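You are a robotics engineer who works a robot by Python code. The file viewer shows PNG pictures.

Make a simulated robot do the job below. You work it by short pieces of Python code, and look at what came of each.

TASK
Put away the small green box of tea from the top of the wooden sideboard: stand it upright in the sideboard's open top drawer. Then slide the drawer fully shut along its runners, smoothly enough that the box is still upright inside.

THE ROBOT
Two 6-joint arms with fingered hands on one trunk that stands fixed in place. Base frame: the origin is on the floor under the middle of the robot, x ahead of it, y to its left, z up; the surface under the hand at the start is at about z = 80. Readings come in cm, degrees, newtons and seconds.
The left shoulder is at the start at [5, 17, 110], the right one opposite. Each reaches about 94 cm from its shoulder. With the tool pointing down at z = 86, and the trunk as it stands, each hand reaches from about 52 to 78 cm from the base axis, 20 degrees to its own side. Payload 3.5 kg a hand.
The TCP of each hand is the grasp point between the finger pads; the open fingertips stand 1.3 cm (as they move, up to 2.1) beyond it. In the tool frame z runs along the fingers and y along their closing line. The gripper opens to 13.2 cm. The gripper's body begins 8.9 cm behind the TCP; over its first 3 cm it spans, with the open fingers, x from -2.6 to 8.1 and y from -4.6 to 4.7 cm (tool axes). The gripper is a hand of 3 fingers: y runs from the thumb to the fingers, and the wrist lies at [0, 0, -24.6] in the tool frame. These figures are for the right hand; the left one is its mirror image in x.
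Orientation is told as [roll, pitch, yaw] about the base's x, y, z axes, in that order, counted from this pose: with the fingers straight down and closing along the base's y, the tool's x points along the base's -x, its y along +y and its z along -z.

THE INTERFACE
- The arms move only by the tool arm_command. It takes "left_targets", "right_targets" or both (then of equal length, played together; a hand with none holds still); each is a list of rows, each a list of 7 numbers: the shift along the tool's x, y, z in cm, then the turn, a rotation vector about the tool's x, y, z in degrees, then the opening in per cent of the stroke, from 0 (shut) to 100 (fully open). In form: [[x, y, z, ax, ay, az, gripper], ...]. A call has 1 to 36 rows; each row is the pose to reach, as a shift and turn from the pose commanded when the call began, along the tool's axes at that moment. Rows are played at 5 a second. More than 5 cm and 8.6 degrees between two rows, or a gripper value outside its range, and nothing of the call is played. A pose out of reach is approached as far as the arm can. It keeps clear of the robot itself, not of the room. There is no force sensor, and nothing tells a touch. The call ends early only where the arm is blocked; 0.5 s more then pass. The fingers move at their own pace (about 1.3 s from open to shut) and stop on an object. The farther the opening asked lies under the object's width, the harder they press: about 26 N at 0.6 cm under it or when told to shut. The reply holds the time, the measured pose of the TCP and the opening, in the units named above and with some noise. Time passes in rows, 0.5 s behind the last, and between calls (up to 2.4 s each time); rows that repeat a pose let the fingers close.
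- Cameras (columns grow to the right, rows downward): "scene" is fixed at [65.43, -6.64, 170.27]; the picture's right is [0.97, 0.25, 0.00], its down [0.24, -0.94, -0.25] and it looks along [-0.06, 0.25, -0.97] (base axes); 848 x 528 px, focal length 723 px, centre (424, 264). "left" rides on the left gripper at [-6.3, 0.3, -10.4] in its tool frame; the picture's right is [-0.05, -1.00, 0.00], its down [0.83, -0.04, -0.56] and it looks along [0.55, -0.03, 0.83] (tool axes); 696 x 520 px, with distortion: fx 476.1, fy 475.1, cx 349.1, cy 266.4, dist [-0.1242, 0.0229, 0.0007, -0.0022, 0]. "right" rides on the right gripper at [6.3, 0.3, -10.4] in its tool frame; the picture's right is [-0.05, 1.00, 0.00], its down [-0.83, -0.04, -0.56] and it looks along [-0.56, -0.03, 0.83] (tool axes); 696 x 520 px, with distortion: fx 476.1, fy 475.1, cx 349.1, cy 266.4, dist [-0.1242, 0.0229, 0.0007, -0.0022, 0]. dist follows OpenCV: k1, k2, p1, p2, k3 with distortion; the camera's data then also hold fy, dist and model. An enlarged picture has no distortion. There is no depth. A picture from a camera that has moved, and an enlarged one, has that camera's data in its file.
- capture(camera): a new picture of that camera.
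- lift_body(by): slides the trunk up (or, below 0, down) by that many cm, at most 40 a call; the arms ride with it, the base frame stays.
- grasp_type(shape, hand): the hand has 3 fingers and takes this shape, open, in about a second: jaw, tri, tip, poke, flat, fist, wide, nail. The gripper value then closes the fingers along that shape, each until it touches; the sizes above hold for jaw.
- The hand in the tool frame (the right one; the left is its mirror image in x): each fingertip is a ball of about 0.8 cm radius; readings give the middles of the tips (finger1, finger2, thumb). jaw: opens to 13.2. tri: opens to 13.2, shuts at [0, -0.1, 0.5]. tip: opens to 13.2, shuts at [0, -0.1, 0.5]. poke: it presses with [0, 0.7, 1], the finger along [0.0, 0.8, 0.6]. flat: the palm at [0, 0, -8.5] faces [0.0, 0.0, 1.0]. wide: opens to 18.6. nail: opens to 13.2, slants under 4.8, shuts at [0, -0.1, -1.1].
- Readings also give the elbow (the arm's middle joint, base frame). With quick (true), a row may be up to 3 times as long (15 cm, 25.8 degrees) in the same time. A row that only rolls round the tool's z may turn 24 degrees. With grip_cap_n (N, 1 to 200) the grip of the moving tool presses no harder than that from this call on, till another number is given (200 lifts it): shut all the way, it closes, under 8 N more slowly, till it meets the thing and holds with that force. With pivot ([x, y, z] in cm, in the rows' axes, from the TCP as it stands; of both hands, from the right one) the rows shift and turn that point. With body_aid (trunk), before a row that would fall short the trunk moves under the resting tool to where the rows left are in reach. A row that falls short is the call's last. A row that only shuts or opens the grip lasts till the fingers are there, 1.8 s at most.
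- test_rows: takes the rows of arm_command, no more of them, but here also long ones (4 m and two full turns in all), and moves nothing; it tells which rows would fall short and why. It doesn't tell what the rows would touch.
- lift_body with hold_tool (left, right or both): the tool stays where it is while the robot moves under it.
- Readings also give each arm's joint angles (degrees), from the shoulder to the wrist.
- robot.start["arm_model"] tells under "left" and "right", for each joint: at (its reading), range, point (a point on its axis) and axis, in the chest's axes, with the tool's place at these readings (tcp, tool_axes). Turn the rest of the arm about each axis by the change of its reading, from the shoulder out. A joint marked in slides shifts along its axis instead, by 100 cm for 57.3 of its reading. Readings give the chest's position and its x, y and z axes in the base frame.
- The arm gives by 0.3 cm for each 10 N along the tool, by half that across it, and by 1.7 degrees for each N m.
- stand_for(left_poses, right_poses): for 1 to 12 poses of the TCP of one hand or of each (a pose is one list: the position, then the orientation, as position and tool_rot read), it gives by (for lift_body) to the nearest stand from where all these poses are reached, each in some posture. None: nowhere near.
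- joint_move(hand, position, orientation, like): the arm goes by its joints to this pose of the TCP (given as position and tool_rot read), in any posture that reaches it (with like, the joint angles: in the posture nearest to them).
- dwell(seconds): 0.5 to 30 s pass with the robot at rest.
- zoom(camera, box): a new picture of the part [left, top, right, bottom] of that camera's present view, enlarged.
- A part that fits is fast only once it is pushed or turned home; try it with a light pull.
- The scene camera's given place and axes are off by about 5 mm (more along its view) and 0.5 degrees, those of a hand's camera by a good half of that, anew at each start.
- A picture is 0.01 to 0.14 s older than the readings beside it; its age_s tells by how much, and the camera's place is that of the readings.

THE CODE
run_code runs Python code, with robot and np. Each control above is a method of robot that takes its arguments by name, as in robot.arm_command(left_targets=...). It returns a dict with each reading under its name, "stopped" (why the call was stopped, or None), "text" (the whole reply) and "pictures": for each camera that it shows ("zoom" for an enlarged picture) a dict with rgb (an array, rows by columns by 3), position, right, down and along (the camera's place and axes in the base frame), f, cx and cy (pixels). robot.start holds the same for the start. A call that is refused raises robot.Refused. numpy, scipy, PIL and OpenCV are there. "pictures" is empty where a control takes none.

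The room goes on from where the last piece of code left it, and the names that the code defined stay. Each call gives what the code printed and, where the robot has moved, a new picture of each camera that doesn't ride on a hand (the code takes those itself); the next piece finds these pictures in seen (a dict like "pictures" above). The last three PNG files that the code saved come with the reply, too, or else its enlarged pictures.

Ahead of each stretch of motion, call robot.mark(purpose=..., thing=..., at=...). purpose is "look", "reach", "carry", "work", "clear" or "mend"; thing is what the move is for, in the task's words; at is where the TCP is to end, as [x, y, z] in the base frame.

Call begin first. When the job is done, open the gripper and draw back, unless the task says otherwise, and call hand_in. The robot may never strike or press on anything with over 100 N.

Request:
begin()

```text
The code runs in /workdir/runs/start0.
clock: 0.0
left_position: [52.52, 28.23, 107.33]
left_tool_rot: [0.1, 0.1, 0.2]
left_width: 13.17
left_shape: jaw
left_fingertips: [[-1.19, 7.31, 0.55], [1.17, 7.37, 0.48], [-0.06, -7.47, 0.43]]
left_joint angles: [13.3, 114.5, 0.0, 6.5, -0.2, -114.4, 76.7]
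left_elbow: [43.49, 26.2, 128.19]
right_position: [64.9, -12.08, 101.27]
right_tool_rot: [0.0, 0.1, 0.1]
right_width: 13.2
right_shape: jaw
right_fingertips: [[1.22, 7.39, 0.48], [-1.18, 7.4, 0.63], [0.07, -7.5, 0.37]]
right_joint angles: [-4.7, 105.0, 0.0, 11.5, 0.0, -105.0, -85.3]
right_elbow: [55.21, -12.79, 123.42]
trunk travel left (down, up): [-58.5, 12.5]
chest position: [0.11, 0.08, 109.91]
chest axes: [[1.0, -0.0002, -0.001], [0.0002, 1.0, -0.0002], [0.001, 0.0002, 1.0]]
at 0 s; pictures: scene
```

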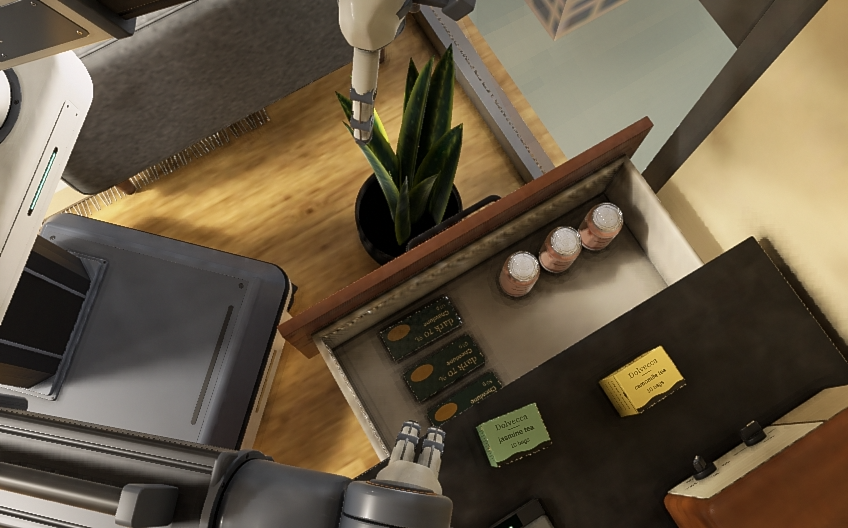

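```python
import numpy as np, json
from PIL import Image
print({k:v for k,v in robot.start.items() if k not in('pictures',)})
P={}
for c in ['scene','left','right']:
    r=robot.capture(camera=c)
    p=r['pictures'][c]; P[c]=p
    print(c,{k:v for k,v in p.items() if k!='rgb'})
    Image.fromarray(p['rgb']).save(c+'0.png')
```

```text
{'stopped': None, 'text': 'clock: 0.0\nleft_position: [52.52, 28.23, 107.33]\nleft_tool_rot: [0.1, 0.1, 0.2]\nleft_width: 13.17\nleft_shape: jaw\nleft_fingertips: [[-1.19, 7.31, 0.55], [1.17, 7.37, 0.48], [-0.06, -7.47, 0.43]]\nleft_joint angles: [13.3, 114.5, 0.0, 6.5, -0.2, -114.4, 76.7]\nleft_elbow: [43.49, 26.2, 128.19]\nright_position: [64.9, -12.08, 101.27]\nright_tool_rot: [0.0, 0.1, 0.1]\nright_width: 13.2\nright_shape: jaw\nright_fingertips: [[1.22, 7.39, 0.48], [-1.18, 7.4, 0.63], [0.07, -7.5, 0.37]]\nright_joint angles: [-4.7, 105.0, 0.0, 11.5, 0.0, -105.0, -85.3]\nright_elbow: [55.21, -12.79, 123.42]\ntrunk travel left (down, up): [-58.5, 12.5]\nchest position: [0.11, 0.08, 109.91]\nchest axes: [[1.0, -0.0002, -0.001], [0.0002, 1.0, -0.0002], [0.001, 0.0002, 1.0]]', 'clock': 0.0, 'left_position': [52.52, 28.23, 107.33], 'left_tool_rot': [0.1, 0.1, 0.2], 'left_width': 13.17, 'left_shape': 'jaw', 'left_fingertips': [[-1.19, 7.31, 0.55], [1.17, 7.37, 0.48], [-0.06, -7.47, 0.43]], 'left_joint angles': [13.3, 114.5, 0.0, 6.5, -0.2, -114.4, 76.7], 'left_elbow': [43.49, 26.2, 128.19], 'right_position': [64.9, -12.08, 101.27], 'right_tool_rot': [0.0, 0.1, 0.1], 'right_width': 13.2, 'right_shape': 'jaw', 'right_fingertips': [[1.22, 7.39, 0.48], [-1.18, 7.4, 0.63], [0.07, -7.5, 0.37]], 'right_joint angles': [-4.7, 105.0, 0.0, 11.5, 0.0, -105.0, -85.3], 'right_elbow': [55.21, -12.79, 123.42], 'trunk travel left (down, up)': [-58.5, 12.5],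 'chest position': [0.11, 0.08, 109.91], 'chest axes': [[1.0, -0.0002, -0.001], [0.0002, 1.0, -0.0002], [0.001, 0.0002, 1.0]], 'arm_model': {'left': {'at': [13.27, 114.45, 0.0, 6.54, -0.16, -114.36, 76.67], 'range': [[-107.0, 107.0], [38.0, 138.0], [0.0, 0.0], [0.0, 16.0], [-164.0, 164.0], [-115.0, 115.0], [-172.0, 172.0]], 'point': [[4.9, 16.98, -12.92], [4.89, 16.98, 0.08], [31.46, 23.24, 12.53], [43.34, 26.05, 18.09], [43.34, 26.05, 18.09], [52.19, 28.14, 22.24], [52.21, 28.16, 15.74]], 'axis': [[-0.001, -0.0002, 1.0], [0.2296, -0.9733, 0.0], [0.0, 0.0, 0.0], [0.8856, 0.2089, 0.4148], [-0.8856, -0.2089, -0.4148], [0.2307, -0.973, -0.0026], [-0.0019, -0.0031, 1.0]], 'slides': [False, False, False, True, False, False, False], 'tcp': [52.24, 28.21, -2.39], 'tool_axes': [[-1.0, -0.0002, -0.0019], [-0.0003, 1.0, 0.0031], [0.0019, 0.0031, -1.0]]}, 'right': {'at': [-4.69, 104.98, 0.0, 11.53, 0.0, -104.98, -85.3], 'range': [[-107.0, 107.0], [38.0, 138.0], [0.0, 0.0], [0.0, 16.0], [-164.0, 164.0], [-115.0, 115.0], [-172.0, 172.0]], 'point': [[4.9, -17.02, -12.92], [4.89, -17.02, 0.08], [33.77, -14.66, 7.86], [55.06, -12.91, 13.6], [55.06, -12.91, 13.6], [64.68, -12.12, 16.19], [64.69, -12.12, 9.69]], 'axis': [[0.001, 0.0002, -1.0], [0.0817, -0.9967, -0.0001], [0.0, 0.0, 0.0], [0.9625, 0.0789, 0.2594], [0.9625, 0.0789, 0.2594], [0.0817, -0.9967, -0.0001], [0.001, 0.0002, -1.0]], 'slides': [False, False, False, True, False, False, False], 'tcp': [64.71, -12.12, -8.44], 'tool_axes': [[-1.0, 0.0002, -0.001], [0.0002, 1.0, 0.0002], [0.001, 0.0002, -1.0]]}}}
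scene {'position': array([ 65.43,  -6.64, 170.27]), 'right': array([0.9693, 0.2457, 0.    ]), 'down': array([ 0.2376, -0.9374, -0.2547]), 'along': array([-0.0626,  0.2469, -0.967 ]), 'f': 722.9, 'cx': 424.0, 'cy': 264.0, 'age_s': 0.1}
left {'position': array([ 58.54,  28.56, 117.65]), 'right': array([ 0.0537, -0.9985, -0.0015]), 'down': array([-0.8307, -0.0454,  0.555 ]), 'along': array([-0.5543, -0.0286, -0.8318]), 'f': 476.1, 'cx': 349.1, 'cy': 266.4, 'fy': 475.1, 'dist': array([-0.1242,  0.0229,  0.0007, -0.0022,  0.    ]), 'model': 'radial', 'age_s': 0.091}
right {'position': array([ 58.68, -11.67, 111.61]), 'right': array([5.100e-02, 9.987e-01, 1.000e-04]), 'down': array([ 0.8305, -0.0425,  0.5554]), 'along': array([ 0.5547, -0.0282, -0.8316]), 'f': 476.1, 'cx': 349.1, 'cy': 266.4, 'fy': 475.1, 'dist': array([-0.1242,  0.0229,  0.0007, -0.0022,  0.    ]), 'model': 'radial', 'age_s': 0.098}
at 0 s; pictures: scene0.png, left0.png, right0.png
```

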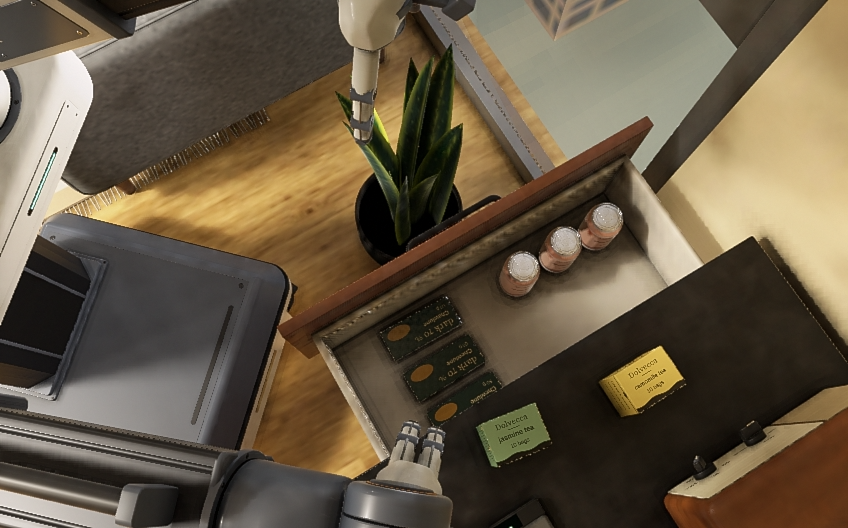

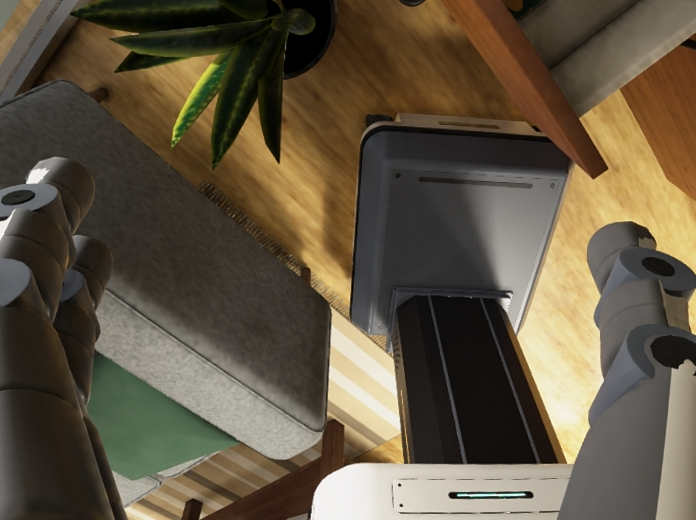

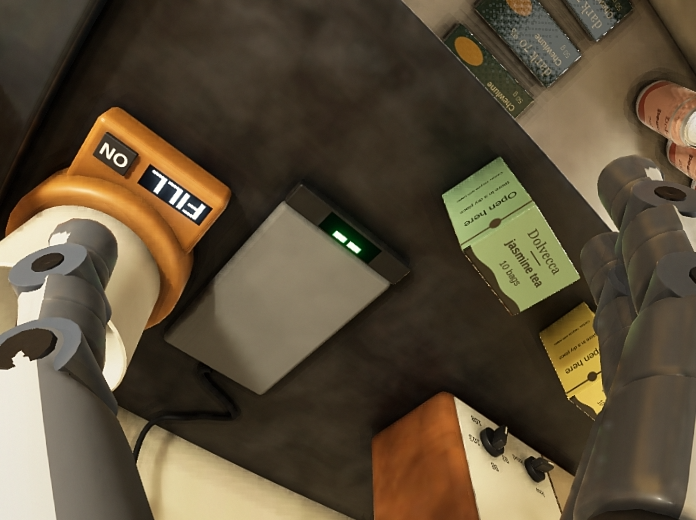

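```python
Z={}
def zoom(name,cam,box):
    r=robot.zoom(camera=cam,box=box)
    p=r['pictures']['zoom']; Z[name]=p
    Image.fromarray(p['rgb']).save(name+'.png')
    print(name,p['rgb'].shape,{k:v for k,v in p.items() if k!='rgb'})
    return p
zoom('s_box','scene',[450,380,590,490])
zoom('r_box','right',[420,140,620,330])
zoom('s_dr','scene',[260,100,780,480])
```

```text
s_box (528, 848, 3) {'position': array([ 65.43,  -6.64, 170.27]), 'right': array([0.9693, 0.2457, 0.    ]), 'down': array([ 0.2376, -0.9374, -0.2547]), 'along': array([-0.0626,  0.2469, -0.967 ]), 'f': 3469.9, 'cx': -36.8, 'cy': -556.8, 'age_s': 0.1}
r_box (517, 696, 3) {'position': array([ 58.68, -11.67, 111.61]), 'right': array([5.100e-02, 9.987e-01, 1.000e-04]), 'down': array([ 0.8305, -0.0425,  0.5554]), 'along': array([ 0.5547, -0.0282, -0.8316]), 'f': 1227.6, 'cx': -113.5, 'cy': 345.3, 'age_s': 0.098}
s_dr (528, 848, 3) {'position': array([ 65.43,  -6.64, 170.27]), 'right': array([0.9693, 0.2457, 0.    ]), 'down': array([ 0.2376, -0.9374, -0.2547]), 'along': array([-0.0626,  0.2469, -0.967 ]), 'f': 1004.5, 'cx': 290.6, 'cy': 227.9, 'age_s': 0.1}
at 0 s; pictures: s_box.png, r_box.png, s_dr.png
```

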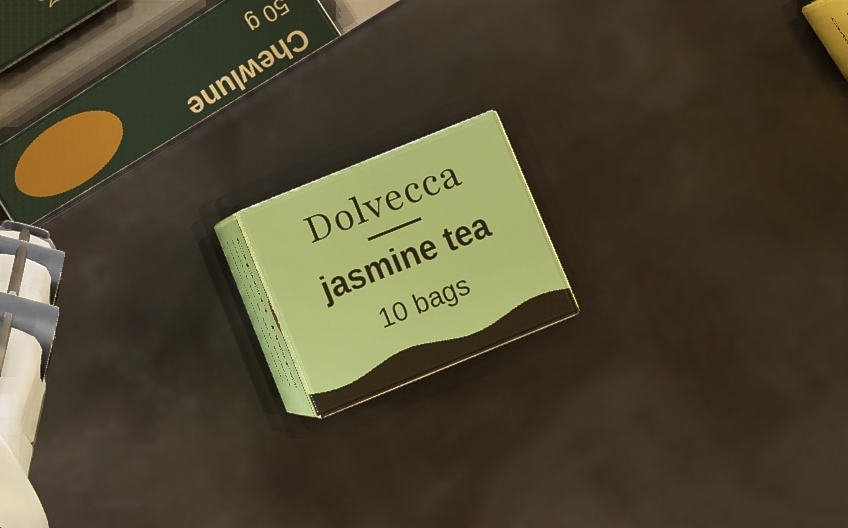

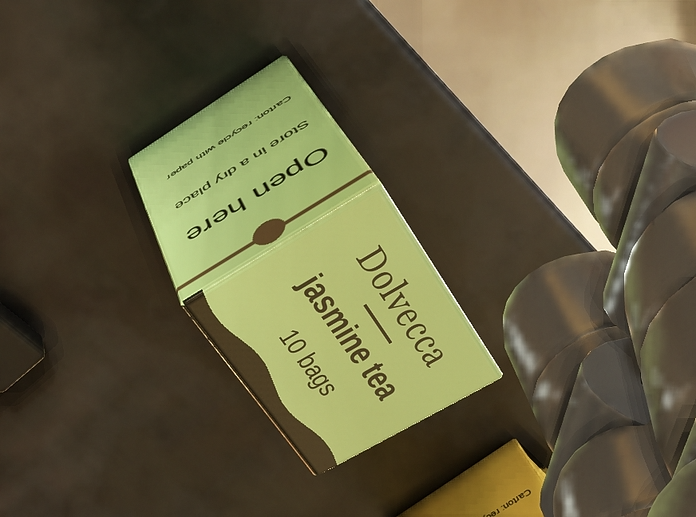

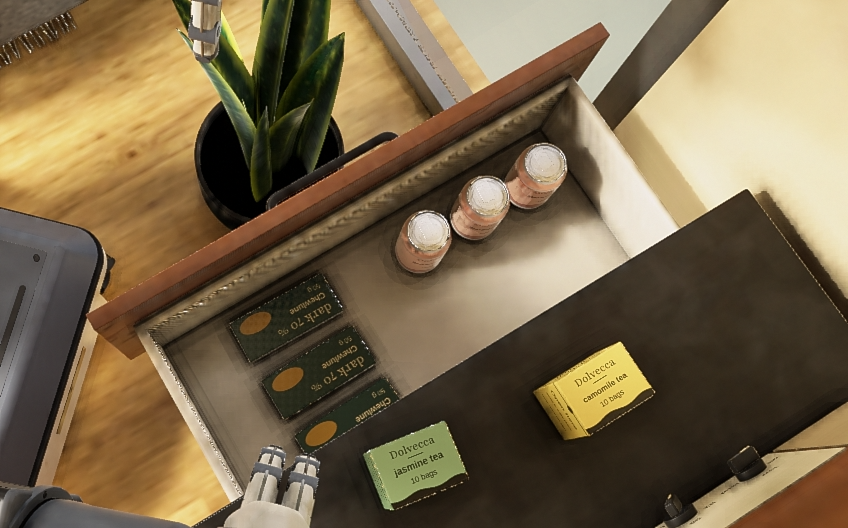

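```python
import cv2
def ray(p,u,v):
    if 'dist' in p and p.get('dist') is not None:
        K=np.array([[p['f'],0,p['cx']],[0,p.get('fy',p['f']),p['cy']],[0,0,1]])
        x,y=cv2.undistortPoints(np.array([[[u,v]]],float),K,np.array(p['dist']))[0,0]
    else:
        x=(u-p['cx'])/p['f']; y=(v-p['cy'])/p['f']
    d=x*np.array(p['right'])+y*np.array(p['down'])+np.array(p['along'])
    return np.array(p['position'],float),d/np.linalg.norm(d)
def tri(*obs):
    A=np.zeros((3,3));b=np.zeros(3);rs=[]
    for p,u,v in obs:
        o,d=ray(p,u,v);M=np.eye(3)-np.outer(d,d);A+=M;b+=M@o;rs.append((o,M))
    X=np.linalg.solve(A,b)
    return X,[round(float(np.linalg.norm(M@(X-o))),2) for o,M in rs]
def atz(p,u,v,z):
    o,d=ray(p,u,v);return o+d*(z-o[2])/d[2]
def proj(p,X):
    X=np.array(X,float)-p['position']
    c=np.array([X@p['right'],X@p['down'],X@p['along']])
    x,y=c[0]/c[2],c[1]/c[2]
    if p.get('dist') is not None:
        k1,k2,p1,p2,k3=p['dist'];r2=x*x+y*y;s=1+k1*r2+k2*r2**2
        x,y=x*s+2*p1*x*y+p2*(r2+2*x*x),y*s+p1*(r2+2*y*y)+2*p2*x*y
    return np.array([p['cx']+p['f']*x,p['cy']+p.get('fy',p['f'])*y])
np.set_printoptions(precision=2,suppress=True)
S=Z['s_box'];R=Z['r_box']
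C={}
for n,a,b in [('TL',(240,210),(381,183)),('TR',(496,110),(502,376)),('BR',(579,313),(317,475)),('BL',(322,418),(182,303)),('TLb',(215,226),(286,56)),('BLb',(288,412),(129,159))]:
    X,e=tri((S,*a),(R,*b));C[n]=X;print(n,X,e)
for a,b in [('TL','TR'),('BL','BR'),('TL','BL'),('TR','BR'),('TL','TLb'),('BL','BLb')]:
    d=C[b]-C[a];print(a,b,np.linalg.norm(d),np.degrees(np.arctan2(d[1],d[0])))
zoom('r_dr','right',[420,0,696,210])
zoom('l_dr','left',[390,0,696,230])
zoom('s_dl','scene',[260,260,520,470])
```

```text
TL [70.8  -1.84 88.1 ] [0.04, 0.04]
TR [76.06  1.88 88.02] [0.07, 0.07]
BR [78.85 -2.11 88.07] [0.12, 0.12]
BL [73.65 -5.84 88.02] [0.1, 0.1]
TLb [70.73 -1.93 80.85] [0.08, 0.08]
BLb [73.54 -5.84 80.7 ] [0.11, 0.11]
TL TR 6.442783227901384 35.21623040211792
BL BR 6.396151634483806 35.69361452140711
TL BL 4.911976916141217 -54.48528778450619
TR BR 4.8583163050608285 -55.031813030813616
TL TLb 7.244024866767708 -127.27702203601606
BL BLb 7.3246414432100275 -178.87008917017351
r_dr (517, 696, 3) {'position': array([ 58.68, -11.67, 111.61]), 'right': array([0.05, 1.  , 0.  ]), 'down': array([ 0.83, -0.04,  0.56]), 'along': array([ 0.55, -0.03, -0.83]), 'f': 1008.9, 'cx': -142.8, 'cy': 637.5, 'age_s': 0.098}
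l_dr (517, 696, 3) {'position': array([ 58.54,  28.56, 117.65]), 'right': array([ 0.05, -1.  , -0.  ]), 'down': array([-0.83, -0.05,  0.56]), 'along': array([-0.55, -0.03, -0.83]), 'f': 931.5, 'cx': -75.5, 'cy': 588.6, 'age_s': 0.091}
s_dl (528, 848, 3) {'position': array([ 65.43,  -6.64, 170.27]), 'right': array([0.97, 0.25, 0.  ]), 'down': array([ 0.24, -0.94, -0.25]), 'along': array([-0.06,  0.25, -0.97]), 'f': 1817.6, 'cx': 509.5, 'cy': 10.1, 'age_s': 0.1}
at 0 s; pictures: r_dr.png, l_dr.png, s_dl.png
```

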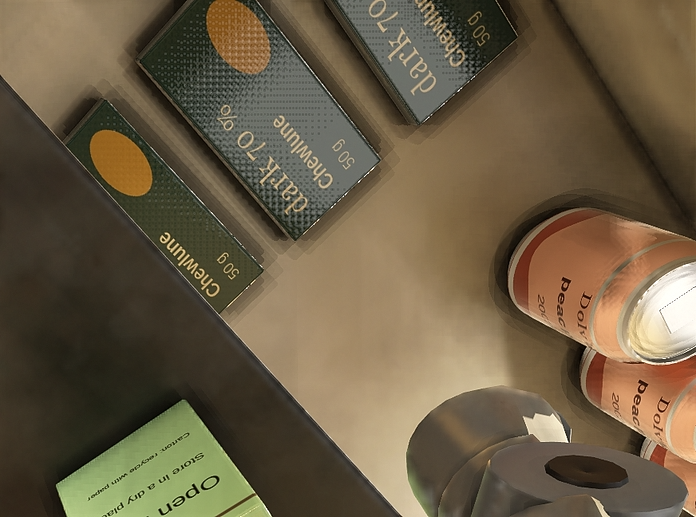

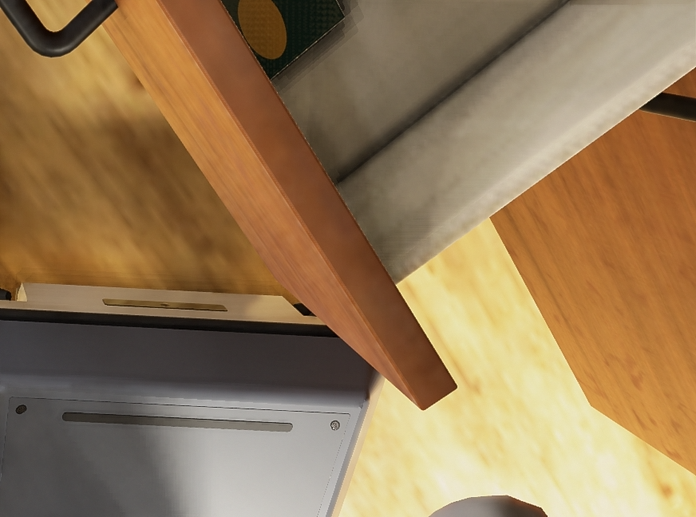

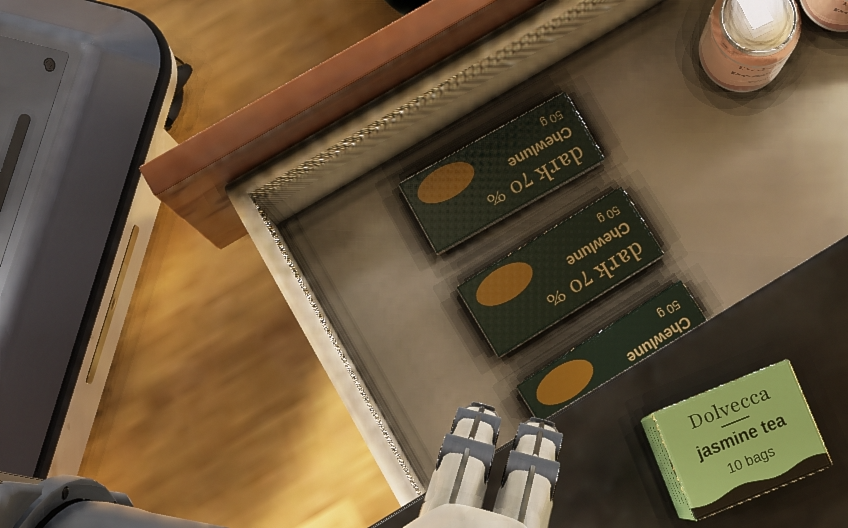

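```python
SD=Z['s_dl'];RD=Z['r_dr'];LD=Z['l_dr']
for n,a,b in [('c1',(623,186),(381,158)),('c2',(664,251),(295,239)),('c3',(501,357),(138,61)),('c4',(684,280),(263,268)),('c5',(517,386),(105,98)),('c6',(605,156),(419,124))]:
    print(n,*tri((SD,*a),(RD,*b)))
for n,a,b in [('fo',(141,168),(422,410)),('fi',(155,195),(457,387)),('fb',(221,249),(272,277))]:
    print(n,*tri((SD,*a),(LD,*b)))
zoom('s_h','scene',[390,170,530,270])
zoom('s_dr2','scene',[540,100,780,300])
zoom('l_h','left',[380,0,500,90])
```

```text
c1 [67.66 12.58 59.44] [0.12, 0.12]
c2 [71.08  9.29 59.34] [0.04, 0.04]
c3 [63.    0.67 59.72] [0.07, 0.07]
c4 [72.58  8.   59.01] [0.16, 0.16]
c5 [64.35 -0.76 60.08] [0.07, 0.07]
c6 [66.24 14.11 59.31] [0.03, 0.03]
fo [42.68  4.35 76.57] [0.16, 0.16]
fi [43.85  3.16 76.61] [0.12, 0.12]
fb [42.71  3.51 51.72] [0.76, 0.76]
s_h (528, 848, 3) {'position': array([ 65.43,  -6.64, 170.27]), 'right': array([0.97, 0.25, 0.  ]), 'down': array([ 0.24, -0.94, -0.25]), 'along': array([-0.06,  0.25, -0.97]), 'f': 3816.9, 'cx': 233.9, 'cy': 496.3, 'age_s': 0.1}
s_dr2 (528, 848, 3) {'position': array([ 65.43,  -6.64, 170.27]), 'right': array([0.97, 0.25, 0.  ]), 'down': array([ 0.24, -0.94, -0.25]), 'along': array([-0.06,  0.25, -0.97]), 'f': 1908.5, 'cx': -199.0, 'cy': 433.0, 'age_s': 0.1}
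l_h (517, 696, 3) {'position': array([ 58.54,  28.56, 117.65]), 'right': array([ 0.05, -1.  , -0.  ]), 'down': array([-0.83, -0.05,  0.56]), 'along': array([-0.55, -0.03, -0.83]), 'f': 2401.4, 'cx': -135.9, 'cy': 1425.7, 'age_s': 0.091}
at 0 s; pictures: s_h.png, s_dr2.png, l_h.png
```

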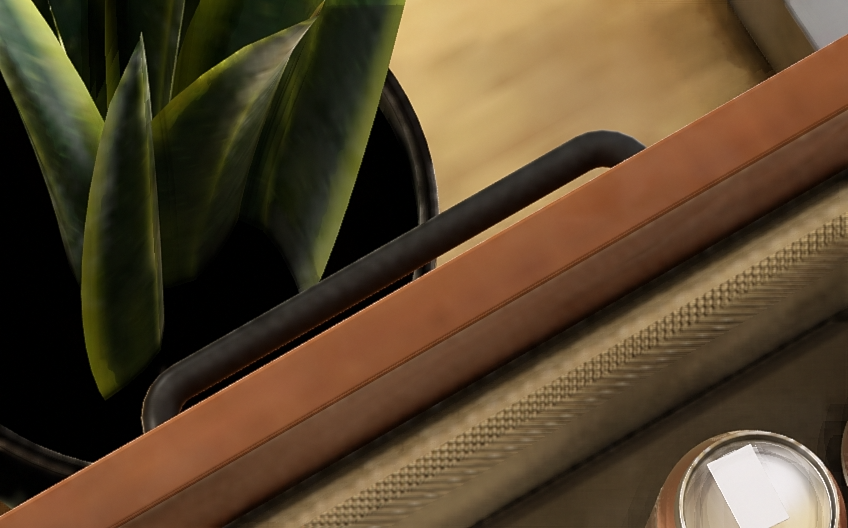

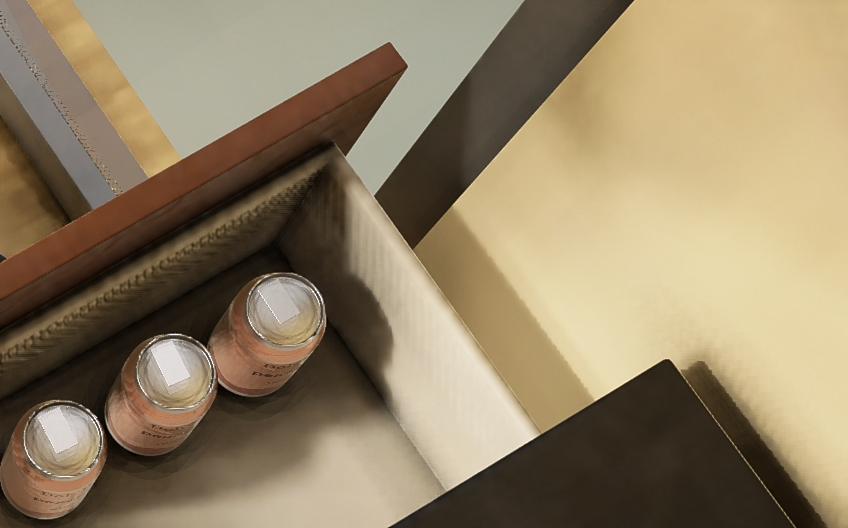

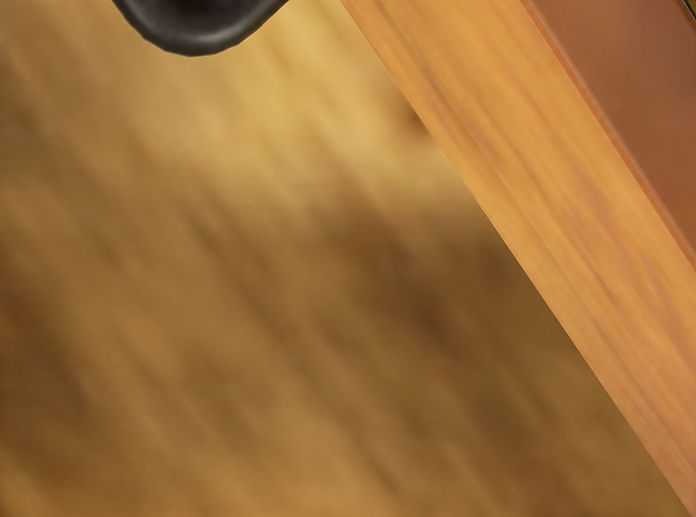

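```python
S2=Z['s_dr2'];SH=Z['s_h'];SC=P['scene'];SDR=Z['s_dr']
zf=76.6
fo1=atz(SD,141,168,zf);fo2=atz(S2,390,42,zf);fi1=atz(SD,155,195,zf);fi2=atz(S2,408,66,zf)
print(fo1,fo2,fi1,fi2)
d=fo2-fo1;print(np.linalg.norm(d),np.degrees(np.arctan2(d[1],d[0])))
zt=80.75
e1=atz(SD,370,527,zt);e2=atz(S2,667,359,zt);e3=atz(SD,847,237,zt);e4=atz(S2,790,527,zt)
print(e1,e2,e3,e4);d=e2-e1;print(np.degrees(np.arctan2(d[1],d[0])));d=e4-e2;print(np.degrees(np.arctan2(d[1],d[0])))
r1=atz(RD,0,76,zt);r2=atz(RD,398,516,zt);print(r1,r2)
ang=np.radians(45.0)
def mkframe(a):
    global U,N
    U=np.array([np.cos(a),np.sin(a),0]);N=np.array([-np.sin(a),np.cos(a),0])
d=fo2-fo1;mkframe(np.arctan2(d[1],d[0]))
O=np.array([*( (fo1+fo2)/2)[:2],0])
def loc(X): X=np.array(X)-O; return np.array([X@U,X@N,X[2]])
def wld(u,n,z): return O+u*U+n*N+np.array([0,0,z])
print('O',O)
for n,X in dict(fo1=fo1,fo2=fo2,fi1=fi1,fi2=fi2,e1=e1,e2=e2,e3=e3,r1=r1,r2=r2).items(): print(n,loc(X))
print('handle corner',tri((SH,163,390),(LD,52,44)), loc(tri((SH,163,390),(LD,52,44))[0]))
for z in (64,66,68):
    print(z,loc(atz(SH,163,392,z)),loc(atz(SH,600,145,z)),loc(atz(LD,52,44,z)))
for n,a,b in [('c1',(623,186),(381,158)),('c2',(664,251),(295,239)),('c3',(501,357),(138,61)),('c4',(684,280),(263,268)),('c5',(517,386),(105,98)),('c6',(605,156),(419,124))]:
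    print(n,loc(tri((SD,*a),(RD,*b))[0]))
for k,v in C.items(): print(k,loc(v))
for z in (57,58,59):
    print(z,'floor corner',loc(atz(S2,277,244,z)),loc(atz(SD,278,224,z)),loc(atz(LD,337,184,z)), loc(atz(S2,445,490,z)))
print(tri((SD,278,224),(LD,337,184)))
```

```text
[42.85  4.31 76.6 ] [84.67 46.07 76.6 ] [43.97  3.14 76.6 ] [85.84 44.92 76.6 ]
59.09726890376419 44.95685349950498
[59.45 -9.96 80.75] [99.85 30.28 80.75] [78.61  9.09 80.75] [106.68  23.34  80.75]
44.88582976379925
-45.442523687373395
[61.38 -7.97 80.75] [75.24  5.93 80.75]
O [63.76 25.19  0.  ]
fo1 [-29.55  -0.    76.6 ]
fo2 [29.55  0.   76.6 ]
fi1 [-29.59  -1.63  76.6 ]
fi2 [29.56 -1.64 76.6 ]
e1 [-27.88 -21.83  80.75]
e2 [ 29.14 -21.9   80.75]
e3 [ -0.87 -21.89  80.75]
r1 [-25.11 -21.78  80.75]
r2 [ -5.49 -21.74  80.75]
handle corner (array([55.9 , 22.41, 66.35]), [0.08, 0.08]) [-7.52  3.58 66.35]
64 [-7.17  4.09 64.  ] [ 7.76  4.05 64.  ] [-7.87  3.52 64.  ]
66 [-7.44  3.57 66.  ] [ 7.21  3.53 66.  ] [-7.62  3.62 66.  ]
68 [-7.7   3.05 68.  ] [ 6.67  3.   68.  ] [-7.38  3.71 68.  ]
c1 [ -6.14 -11.68  59.44]
c2 [ -6.05 -16.43  59.34]
c3 [-17.86 -16.82  59.72]
c4 [ -5.9  -18.4   59.01]
c5 [-17.91 -18.79  60.08]
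c6 [-6.07 -9.59 59.31]
TL [-14.11 -24.1   88.1 ]
TR [ -7.76 -25.19  88.02]
BR [ -8.61 -29.98  88.07]
BL [-14.92 -28.95  88.02]
TLb [-14.22 -24.12  80.85]
BLb [-15.   -28.87  80.7 ]
57 floor corner [26.02 -2.8  57.  ] [-25.56  -2.55  57.  ] [-26.1   -5.19  57.  ] [ 25.81 -21.19  57.  ]
58 floor corner [25.6  -2.99 58.  ] [-25.53  -2.74  58.  ] [-25.69  -5.    58.  ] [ 25.4  -21.21  58.  ]
59 floor corner [25.18 -3.17 59.  ] [-25.49  -2.92  59.  ] [-25.28  -4.82  59.  ] [ 24.98 -21.23  59.  ]
(array([48.9 ,  4.85, 61.34]), [0.73, 0.73])
at 0 s; pictures: none, as the robot has not moved
```

```python
from PIL import ImageDraw
def rect(p,z,u0,u1,n0,n1,s=20,grid=5):
    us=np.arange(u0,u1,1/s);ns=np.arange(n1,n0,-1/s)
    UU,NN=np.meshgrid(us,ns)
    X=O+UU[...,None]*U+NN[...,None]*N+np.array([0,0,z])-p['position']
    cx,cy,cz=X@p['right'],X@p['down'],X@p['along']
    x,y=cx/cz,cy/cz
    if p.get('dist') is not None:
        k1,k2,p1,p2,k3=p['dist'];r2=x*x+y*y;sc=1+k1*r2+k2*r2**2
        x,y=x*sc+2*p1*x*y+p2*(r2+2*x*x),y*sc+p1*(r2+2*y*y)+2*p2*x*y
    im=cv2.remap(p['rgb'],(p['cx']+p['f']*x).astype('f4'),(p['cy']+p.get('fy',p['f'])*y).astype('f4'),cv2.INTER_CUBIC)
    I=Image.fromarray(im);D=ImageDraw.Draw(I)
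    for u in range(int(np.ceil(u0/grid))*grid,int(u1)+1,grid):
        D.line([((u-u0)*s,0),((u-u0)*s,I.size[1])],fill=(0,255,255),width=1);D.text(((u-u0)*s+2,2),str(u),fill=(255,255,0))
    for n in range(int(np.ceil(n0/grid))*grid,int(n1)+1,grid):
        D.line([(0,(n1-n)*s),(I.size[0],(n1-n)*s)],fill=(0,255,255),width=1);D.text((2,(n1-n)*s+2),str(n),fill=(255,255,0))
    return I
rect(SDR,58.3,-28,28,-26,2,18).save('rs.png')
rect(P['right'],58.3,-28,28,-26,2,18).save('rr.png')
rect(P['right'],80.75,-50,10,-60,-15,16).save('rt.png')
# plant leaf tips
for a,b in [((335,91),(173,147)),((412,57),(113,71))]:
    print(tri((SC,*a),(P['left'],*b)))
```

```text
(array([31.51, 55.64, 43.31]), [0.59, 0.59])
(array([48.19, 52.78, 66.61]), [0.25, 0.25])
at 0 s; pictures: rs.png, rr.png, rt.png
```

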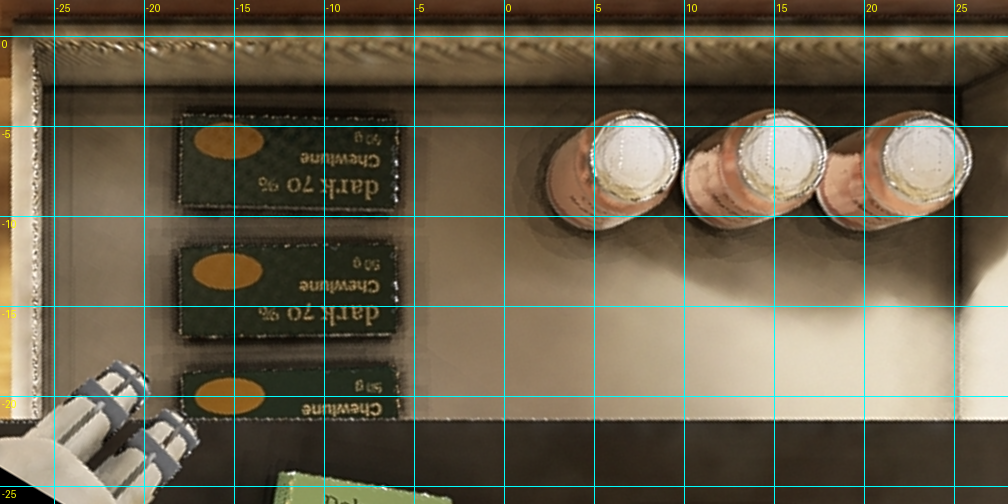

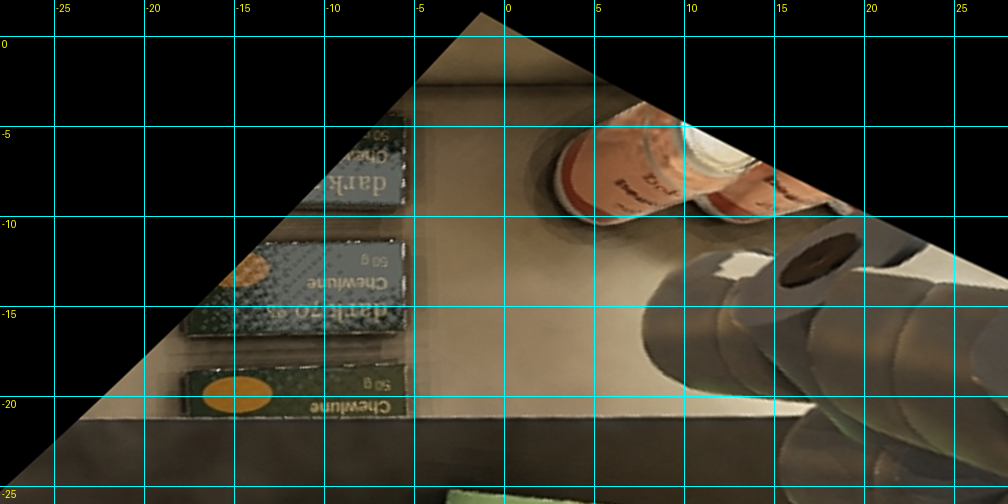

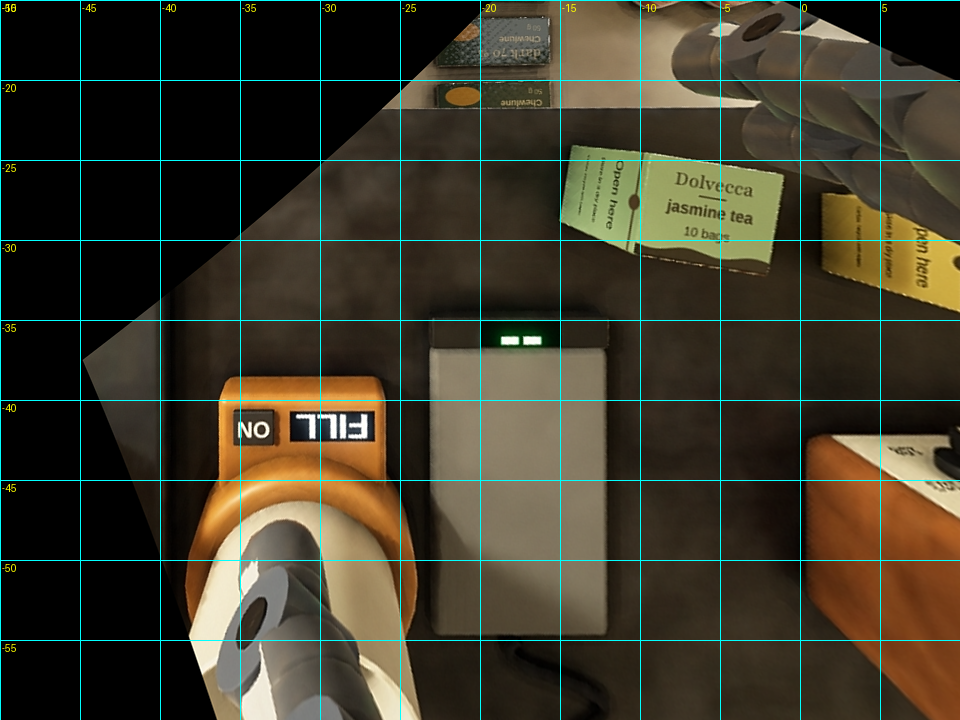

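```python
from scipy.spatial.transform import Rotation as Rot, Slerp
from scipy.interpolate import CubicSpline, PchipInterpolator
R0=np.diag([-1.,1,-1])
def Rrpy(rpy): return Rot.from_euler('xyz',rpy,degrees=True).as_matrix()@R0
def rpyof(R): return Rot.from_matrix(R@R0).as_euler('xyz',degrees=True)
cmd={h:[np.array(robot.start[h+'_position'],float),Rrpy(robot.start[h+'_tool_rot']),100.] for h in('left','right')}
def rows_of(h,poses,base=None):
    p0,Rc,_=base or cmd[h]
    return [[*map(float,Rc.T@(p-p0)),*map(float,Rot.from_matrix(Rc.T@R).as_rotvec(degrees=True)),float(g)] for p,R,g in poses]
def path(start,wps,n,ease=True):
    # smooth path through waypoints (p,R,g); n rows
    W=[start]+list(wps)
    ps=np.array([w[0] for w in W]);rs=Rot.from_matrix([w[1] for w in W]);gs=[w[2] for w in W]
    seg=[max(np.linalg.norm(ps[i+1]-ps[i]),0.5*np.degrees((rs[i].inv()*rs[i+1]).magnitude()),1e-3) for i in range(len(W)-1)]
    s=np.r_[0,np.cumsum(seg)];s/=s[-1]
    t=np.arange(1,n+1)/n
    q=(0.5-0.5*np.cos(np.pi*t)) if ease else t
    q=np.clip(q,0,1)
    f=PchipInterpolator(s,ps) if len(W)>2 else (lambda x: ps[0]+np.outer(x,ps[1]-ps[0]))
    Rm=Slerp(s,rs)(q).as_matrix();G=np.interp(q,s,gs)
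    return list(zip(f(q),Rm,G))
def chk(start,poses):
    W=[start]+poses
    return round(max(np.linalg.norm(W[i+1][0]-W[i][0]) for i in range(len(poses))),2), round(max(np.degrees(Rot.from_matrix(W[i][1].T@W[i+1][1]).magnitude()) for i in range(len(poses))),2)
def go(left=None,right=None,**kw):
    a={}
    if left: a['left_targets']=rows_of('left',left)
    if right: a['right_targets']=rows_of('right',right)
    r=robot.arm_command(**a,**kw)
    for h,ps in(('left',left),('right',right)):
        if ps:
            cmd[h]=list(ps[-1])
            print(h,'cmd',cmd[h][0],rpyof(cmd[h][1]),'meas',r[h+'_position'],r[h+'_tool_rot'],'w',r[h+'_width'],r[h+'_fingertips'],r[h+'_joint angles'])
    print('stopped',r['stopped'],'clock',r['clock'],'chest',r['chest position'])
    return r
def cap(name,cam):
    p=robot.capture(camera=cam)['pictures'][cam];P[name]=p;Image.fromarray(p['rgb']).save(name+'.png');return p
Bc=np.mean([C[k] for k in('TL','TR','BR','BL')],axis=0);print(Bc)
Rg=Rrpy([0,-30,35.4]);print(Rg)
Pg=np.array([Bc[0],Bc[1],84.9])-1.1*Rg[:,2]
Ppre=Pg-8.5*Rg[:,2]
Rp=Rrpy([0,-30,45]);Pp=wld(-1.3,-14.3,58.3+4.15)-1.1*Rp[:,2]
print(Pg,Ppre,Pp)
test=[(Ppre,Rg,62),(Pg,Rg,62),(Pg+[0,0,4],Rg,0),(wld(-6,-13.5,86),Rp,0),(Pp+[0,0,6],Rp,0),(Pp,Rp,0),(Pp-[0,0,1],Rp,0)]
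print(robot.test_rows(right_targets=rows_of('right',test))['text'])
```

```text
[74.84 -1.98 88.05]
[[-0.71 -0.58  0.41]
 [-0.5   0.82  0.29]
 [-0.5   0.   -0.87]]
[74.39 -2.3  85.85] [70.93 -4.76 93.21] [72.55 13.76 63.4 ]
every row is in reach
right fingertips at the last pose, as now bent (base frame): [[66.8, 18.4, 61.5], [68.3, 19.9, 62.7], [78.0, 8.6, 62.2]]
at 0 s; pictures: scene
```

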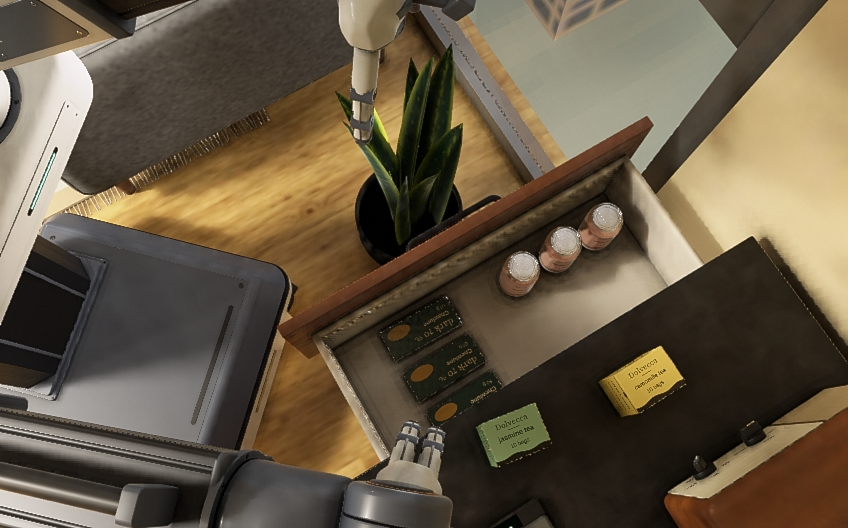

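```python
robot.mark(purpose='reach',thing='small green box of tea',at=[float(x) for x in Pg])
ps=path(cmd['right'],[(Ppre,Rg,64)],10);print(chk(cmd['right'],ps))
r=go(right=ps)
p=cap('r1','right')
I=Image.fromarray(p['rgb']);D=ImageDraw.Draw(I)
for k,v in C.items():
    x,y=proj(p,v);D.ellipse([x-2,y-2,x+2,y+2],outline=(255,0,0));print(k,x,y)
I.save('r1.png')
```

```text
(np.float64(1.92), np.float64(7.12))
right cmd [70.93 -4.76 93.21] [ -0.  -30.   35.4] meas [70.83, -4.66, 93.35] [-0.1, -30.0, 35.2] w 8.22 [[1.15, 5.02, 0.53], [-1.16, 5.06, 0.56], [0.03, -5.15, 0.35]] [-5.3, 95.0, 0.0, 8.1, 15.3, -69.1, -122.1]
stopped None clock 3.1 chest [0.11, 0.09, 109.91]
TL 417.30993647238154 125.27974283201425
TR 406.1896282996131 223.25711301428112
BR 299.4908708160883 228.78129149916077
BL 271.9411361009755 131.3832522569353
TLb 398.7928755570103 -5.184342397235184
BLb 283.4948839834898 -0.19843972348968464
at 3 s; pictures: scene, r1.png
```

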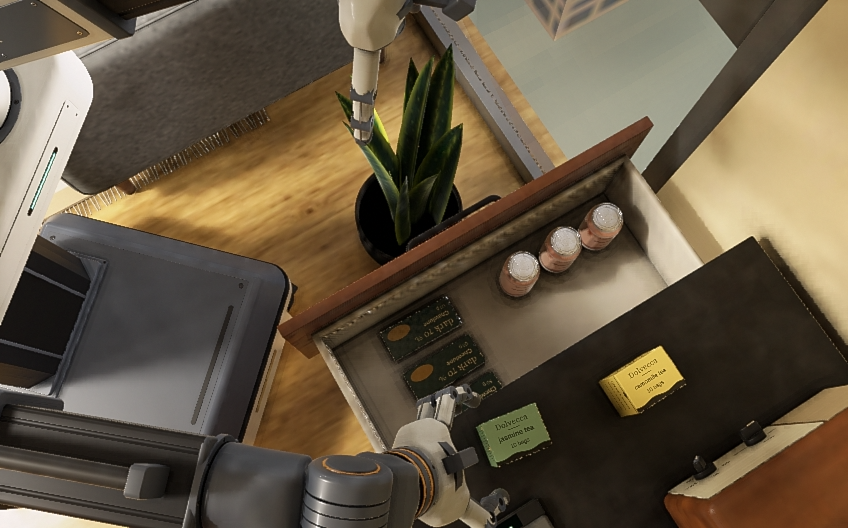

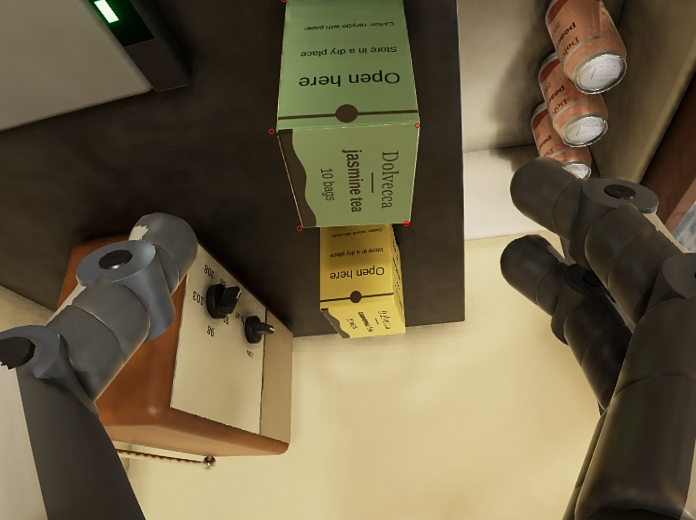

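```python
zoom('s_hand','scene',[370,370,570,528])
zoom('r1_can','right',[450,0,696,200])
```

```text
s_hand (528, 848, 3) {'position': array([ 65.43,  -6.64, 170.27]), 'right': array([0.97, 0.25, 0.  ]), 'down': array([ 0.24, -0.94, -0.25]), 'along': array([-0.06,  0.25, -0.97]), 'f': 2415.8, 'cx': 270.3, 'cy': -354.2, 'age_s': 0.097}
r1_can (517, 696, 3) {'position': array([ 62.07, -10.45,  99.27]), 'right': array([-0.54,  0.84,  0.02]), 'down': array([0.39, 0.22, 0.9 ]), 'along': array([ 0.75,  0.49, -0.44]), 'f': 1053.7, 'cx': -198.4, 'cy': 665.9, 'age_s': 0.095}
at 3 s; pictures: s_hand.png, r1_can.png
```

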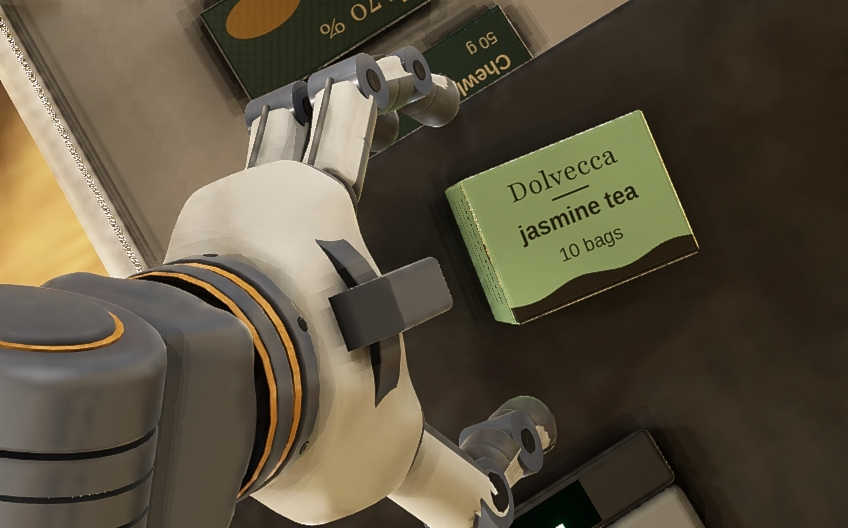

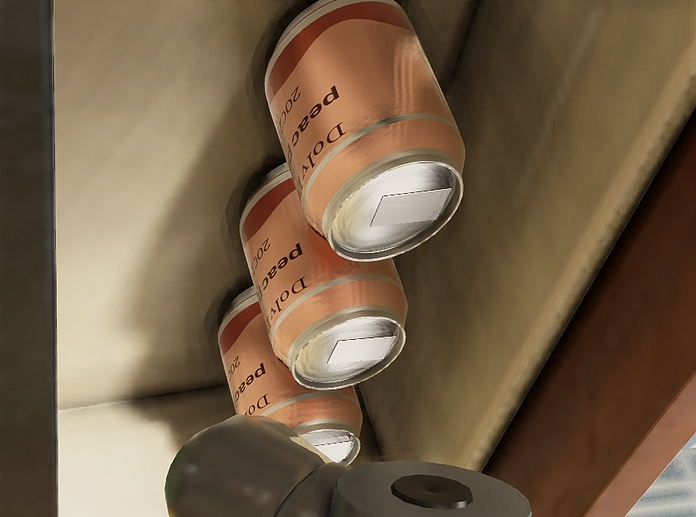

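```python
Pg=np.array([Bc[0],Bc[1],84.9])-0.6*Rg[:,2]
robot.mark(purpose='reach',thing='small green box of tea',at=[float(x) for x in Pg])
ps=path(cmd['right'],[(Pg,Rg,58)],7);print(chk(cmd['right'],ps))
ps+=[(Pg,Rg,0)]
r=go(right=ps,grip_cap_n=10)
p=cap('r2','right')
```

```text
(np.float64(2.0), np.float64(0.0))
right cmd [74.6  -2.15 85.42] [  0.  -30.   35.4] meas [74.45, -2.12, 85.5] [-0.1, -29.9, 35.2] w 4.53 [[1.18, 3.02, 0.48], [-1.27, 3.0, 0.53], [0.01, -3.12, 0.38]] [-7.4, 87.1, 0.0, 10.3, 15.3, -60.9, -122.1]
stopped None clock 6.7 chest [0.11, 0.09, 109.91]
at 7 s; pictures: scene, r2.png
```

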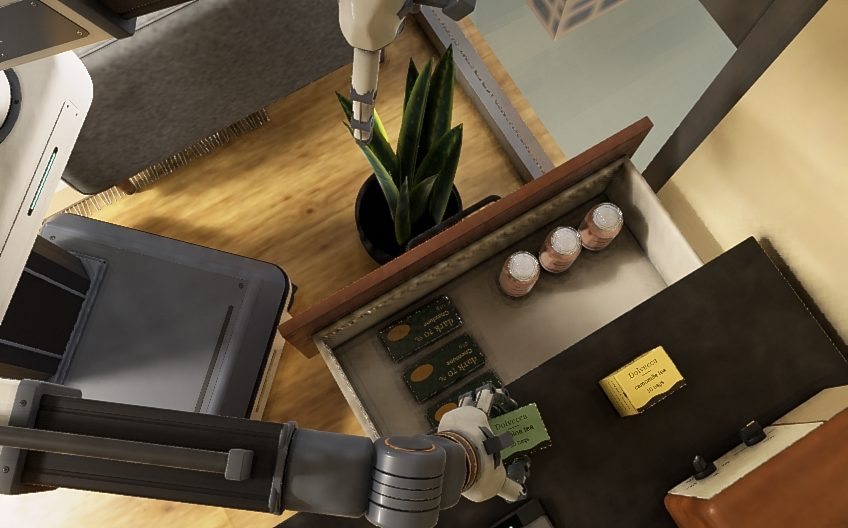

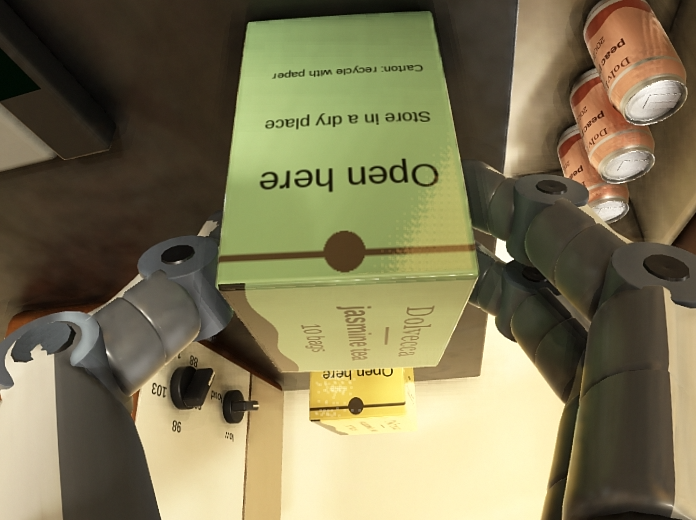

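```python
for k,v in C.items(): print(k,proj(P['r2'],v))
rg=r
Pgm=np.array(rg['right_position']);Rgm=Rrpy(rg['right_tool_rot'])
hb=Pg[2]-80.75   # TCP over box bottom
off=Rg.T@(np.array([Bc[0],Bc[1],80.75])-Pg)  # bottom centre in tool frame
def tcp_for(u,n,zb,R): return wld(u,n,zb)-R@off
print(loc(Pg),hb)
Rm=Rrpy([0,-30,40])
wps=[(Pg+np.array([0,0,2.8]),Rg,0),(tcp_for(-9.5,-21,85.0,Rg),Rrpy([0,-30,37]),0),(tcp_for(-5,-13.5,82,Rm),Rrpy([0,-30,41]),0),(tcp_for(-2.5,-12.2,72,Rp),Rp,0),(tcp_for(-1.7,-13.4,62.5,Rp),Rp,0)]
ps=path(cmd['right'],wps,22);print(chk(cmd['right'],ps))
for p_,R_,g_ in ps: print(loc(p_+R_@off),rpyof(R_)[2].round(1))
print(robot.test_rows(right_targets=rows_of('right',ps))['text'])
```

```text
TL [480.71 283.48]
TR [436.43 369.43]
BR [274.71 376.77]
BL [205.63 291.14]
TLb [433.2   17.69]
BLb [242.92  25.45]
[-11.65 -27.01  85.42] 4.669615242270666
(np.float64(2.97), np.float64(1.16))
[-11.35 -27.06  80.99] 35.4
[-11.35 -27.06  81.72] 35.4
[-11.35 -27.06  82.79] 35.4
[-11.35 -27.04  83.65] 35.5
[-11.13 -26.13  84.23] 35.9
[-10.55 -23.98  84.73] 36.3
[ -9.68 -21.41  84.99] 36.9
[ -8.57 -19.18  84.81] 37.9
[ -7.15 -16.67  84.08] 39.0
[ -5.76 -14.47  82.95] 40.1
[ -4.79 -13.29  81.6 ] 41.3
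[ -3.96 -12.65  79.4 ] 42.3
[ -3.22 -12.26  76.58] 43.4
[ -2.69 -12.14  73.71] 44.4
[ -2.44 -12.26  71.26] 45.0
[ -2.25 -12.46  69.1 ] 45.0
[ -2.08 -12.68  67.18] 45.0
[ -1.93 -12.9   65.55] 45.0
[ -1.82 -13.1   64.24] 45.0
[ -1.75 -13.26  63.28] 45.0
[ -1.71 -13.36  62.7 ] 45.0
[ -1.7 -13.4  62.5] 45.0
every row is in reach
right fingertips at the last pose, as now bent (base frame): [[69.2, 15.8, 66.3], [70.6, 17.3, 67.5], [74.2, 12.2, 67.0]]
at 7 s; pictures: scene
```

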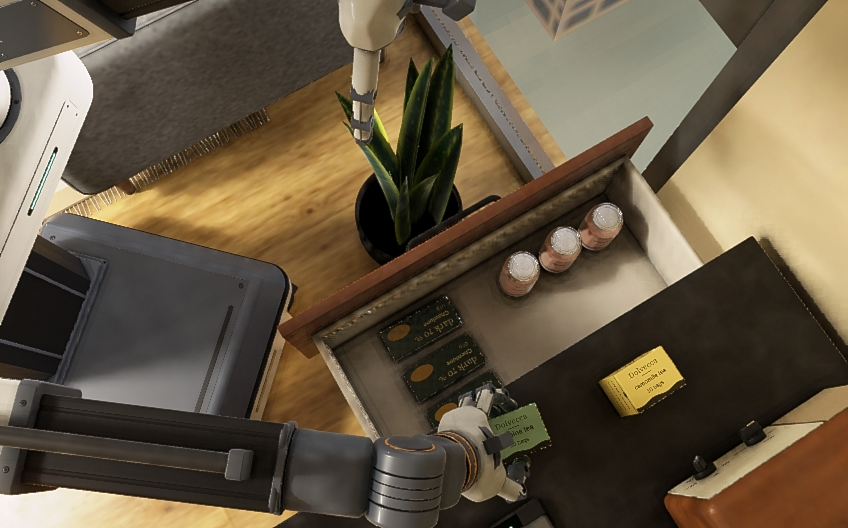

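```python
X,e=tri((SDR,430,230),(Z['r1_can'],395,211));print('can top',loc(X),e)
assert loc(X)[0]>4.2
robot.mark(purpose='carry',thing='small green box of tea',at=[float(x) for x in tcp_for(-1.4,-13.7,58.3,Rp)])
r=go(right=ps)
p=cap('r3','right')
zoom('s_in','scene',[400,220,620,400])
```

```text
can top [ 4.91 -8.11 67.92] [0.14, 0.14]
right cmd [71.81 14.29 67.17] [  0. -30.  45.] meas [71.91, 14.22, 67.12] [-0.1, -30.1, 45.1] w 4.52 [[1.18, 3.02, 0.48], [-1.27, 3.0, 0.53], [0.01, -3.12, 0.38]] [-21.2, 71.1, 0.0, 13.6, 16.7, -44.2, -123.0]
stopped None clock 11.6 chest [0.11, 0.11, 109.91]
s_in (528, 848, 3) {'position': array([ 65.43,  -6.64, 170.27]), 'right': array([0.97, 0.25, 0.  ]), 'down': array([ 0.24, -0.94, -0.25]), 'along': array([-0.06,  0.25, -0.97]), 'f': 2120.5, 'cx': 171.7, 'cy': 129.1, 'age_s': 0.083}
at 12 s; pictures: scene, r3.png, s_in.png
```

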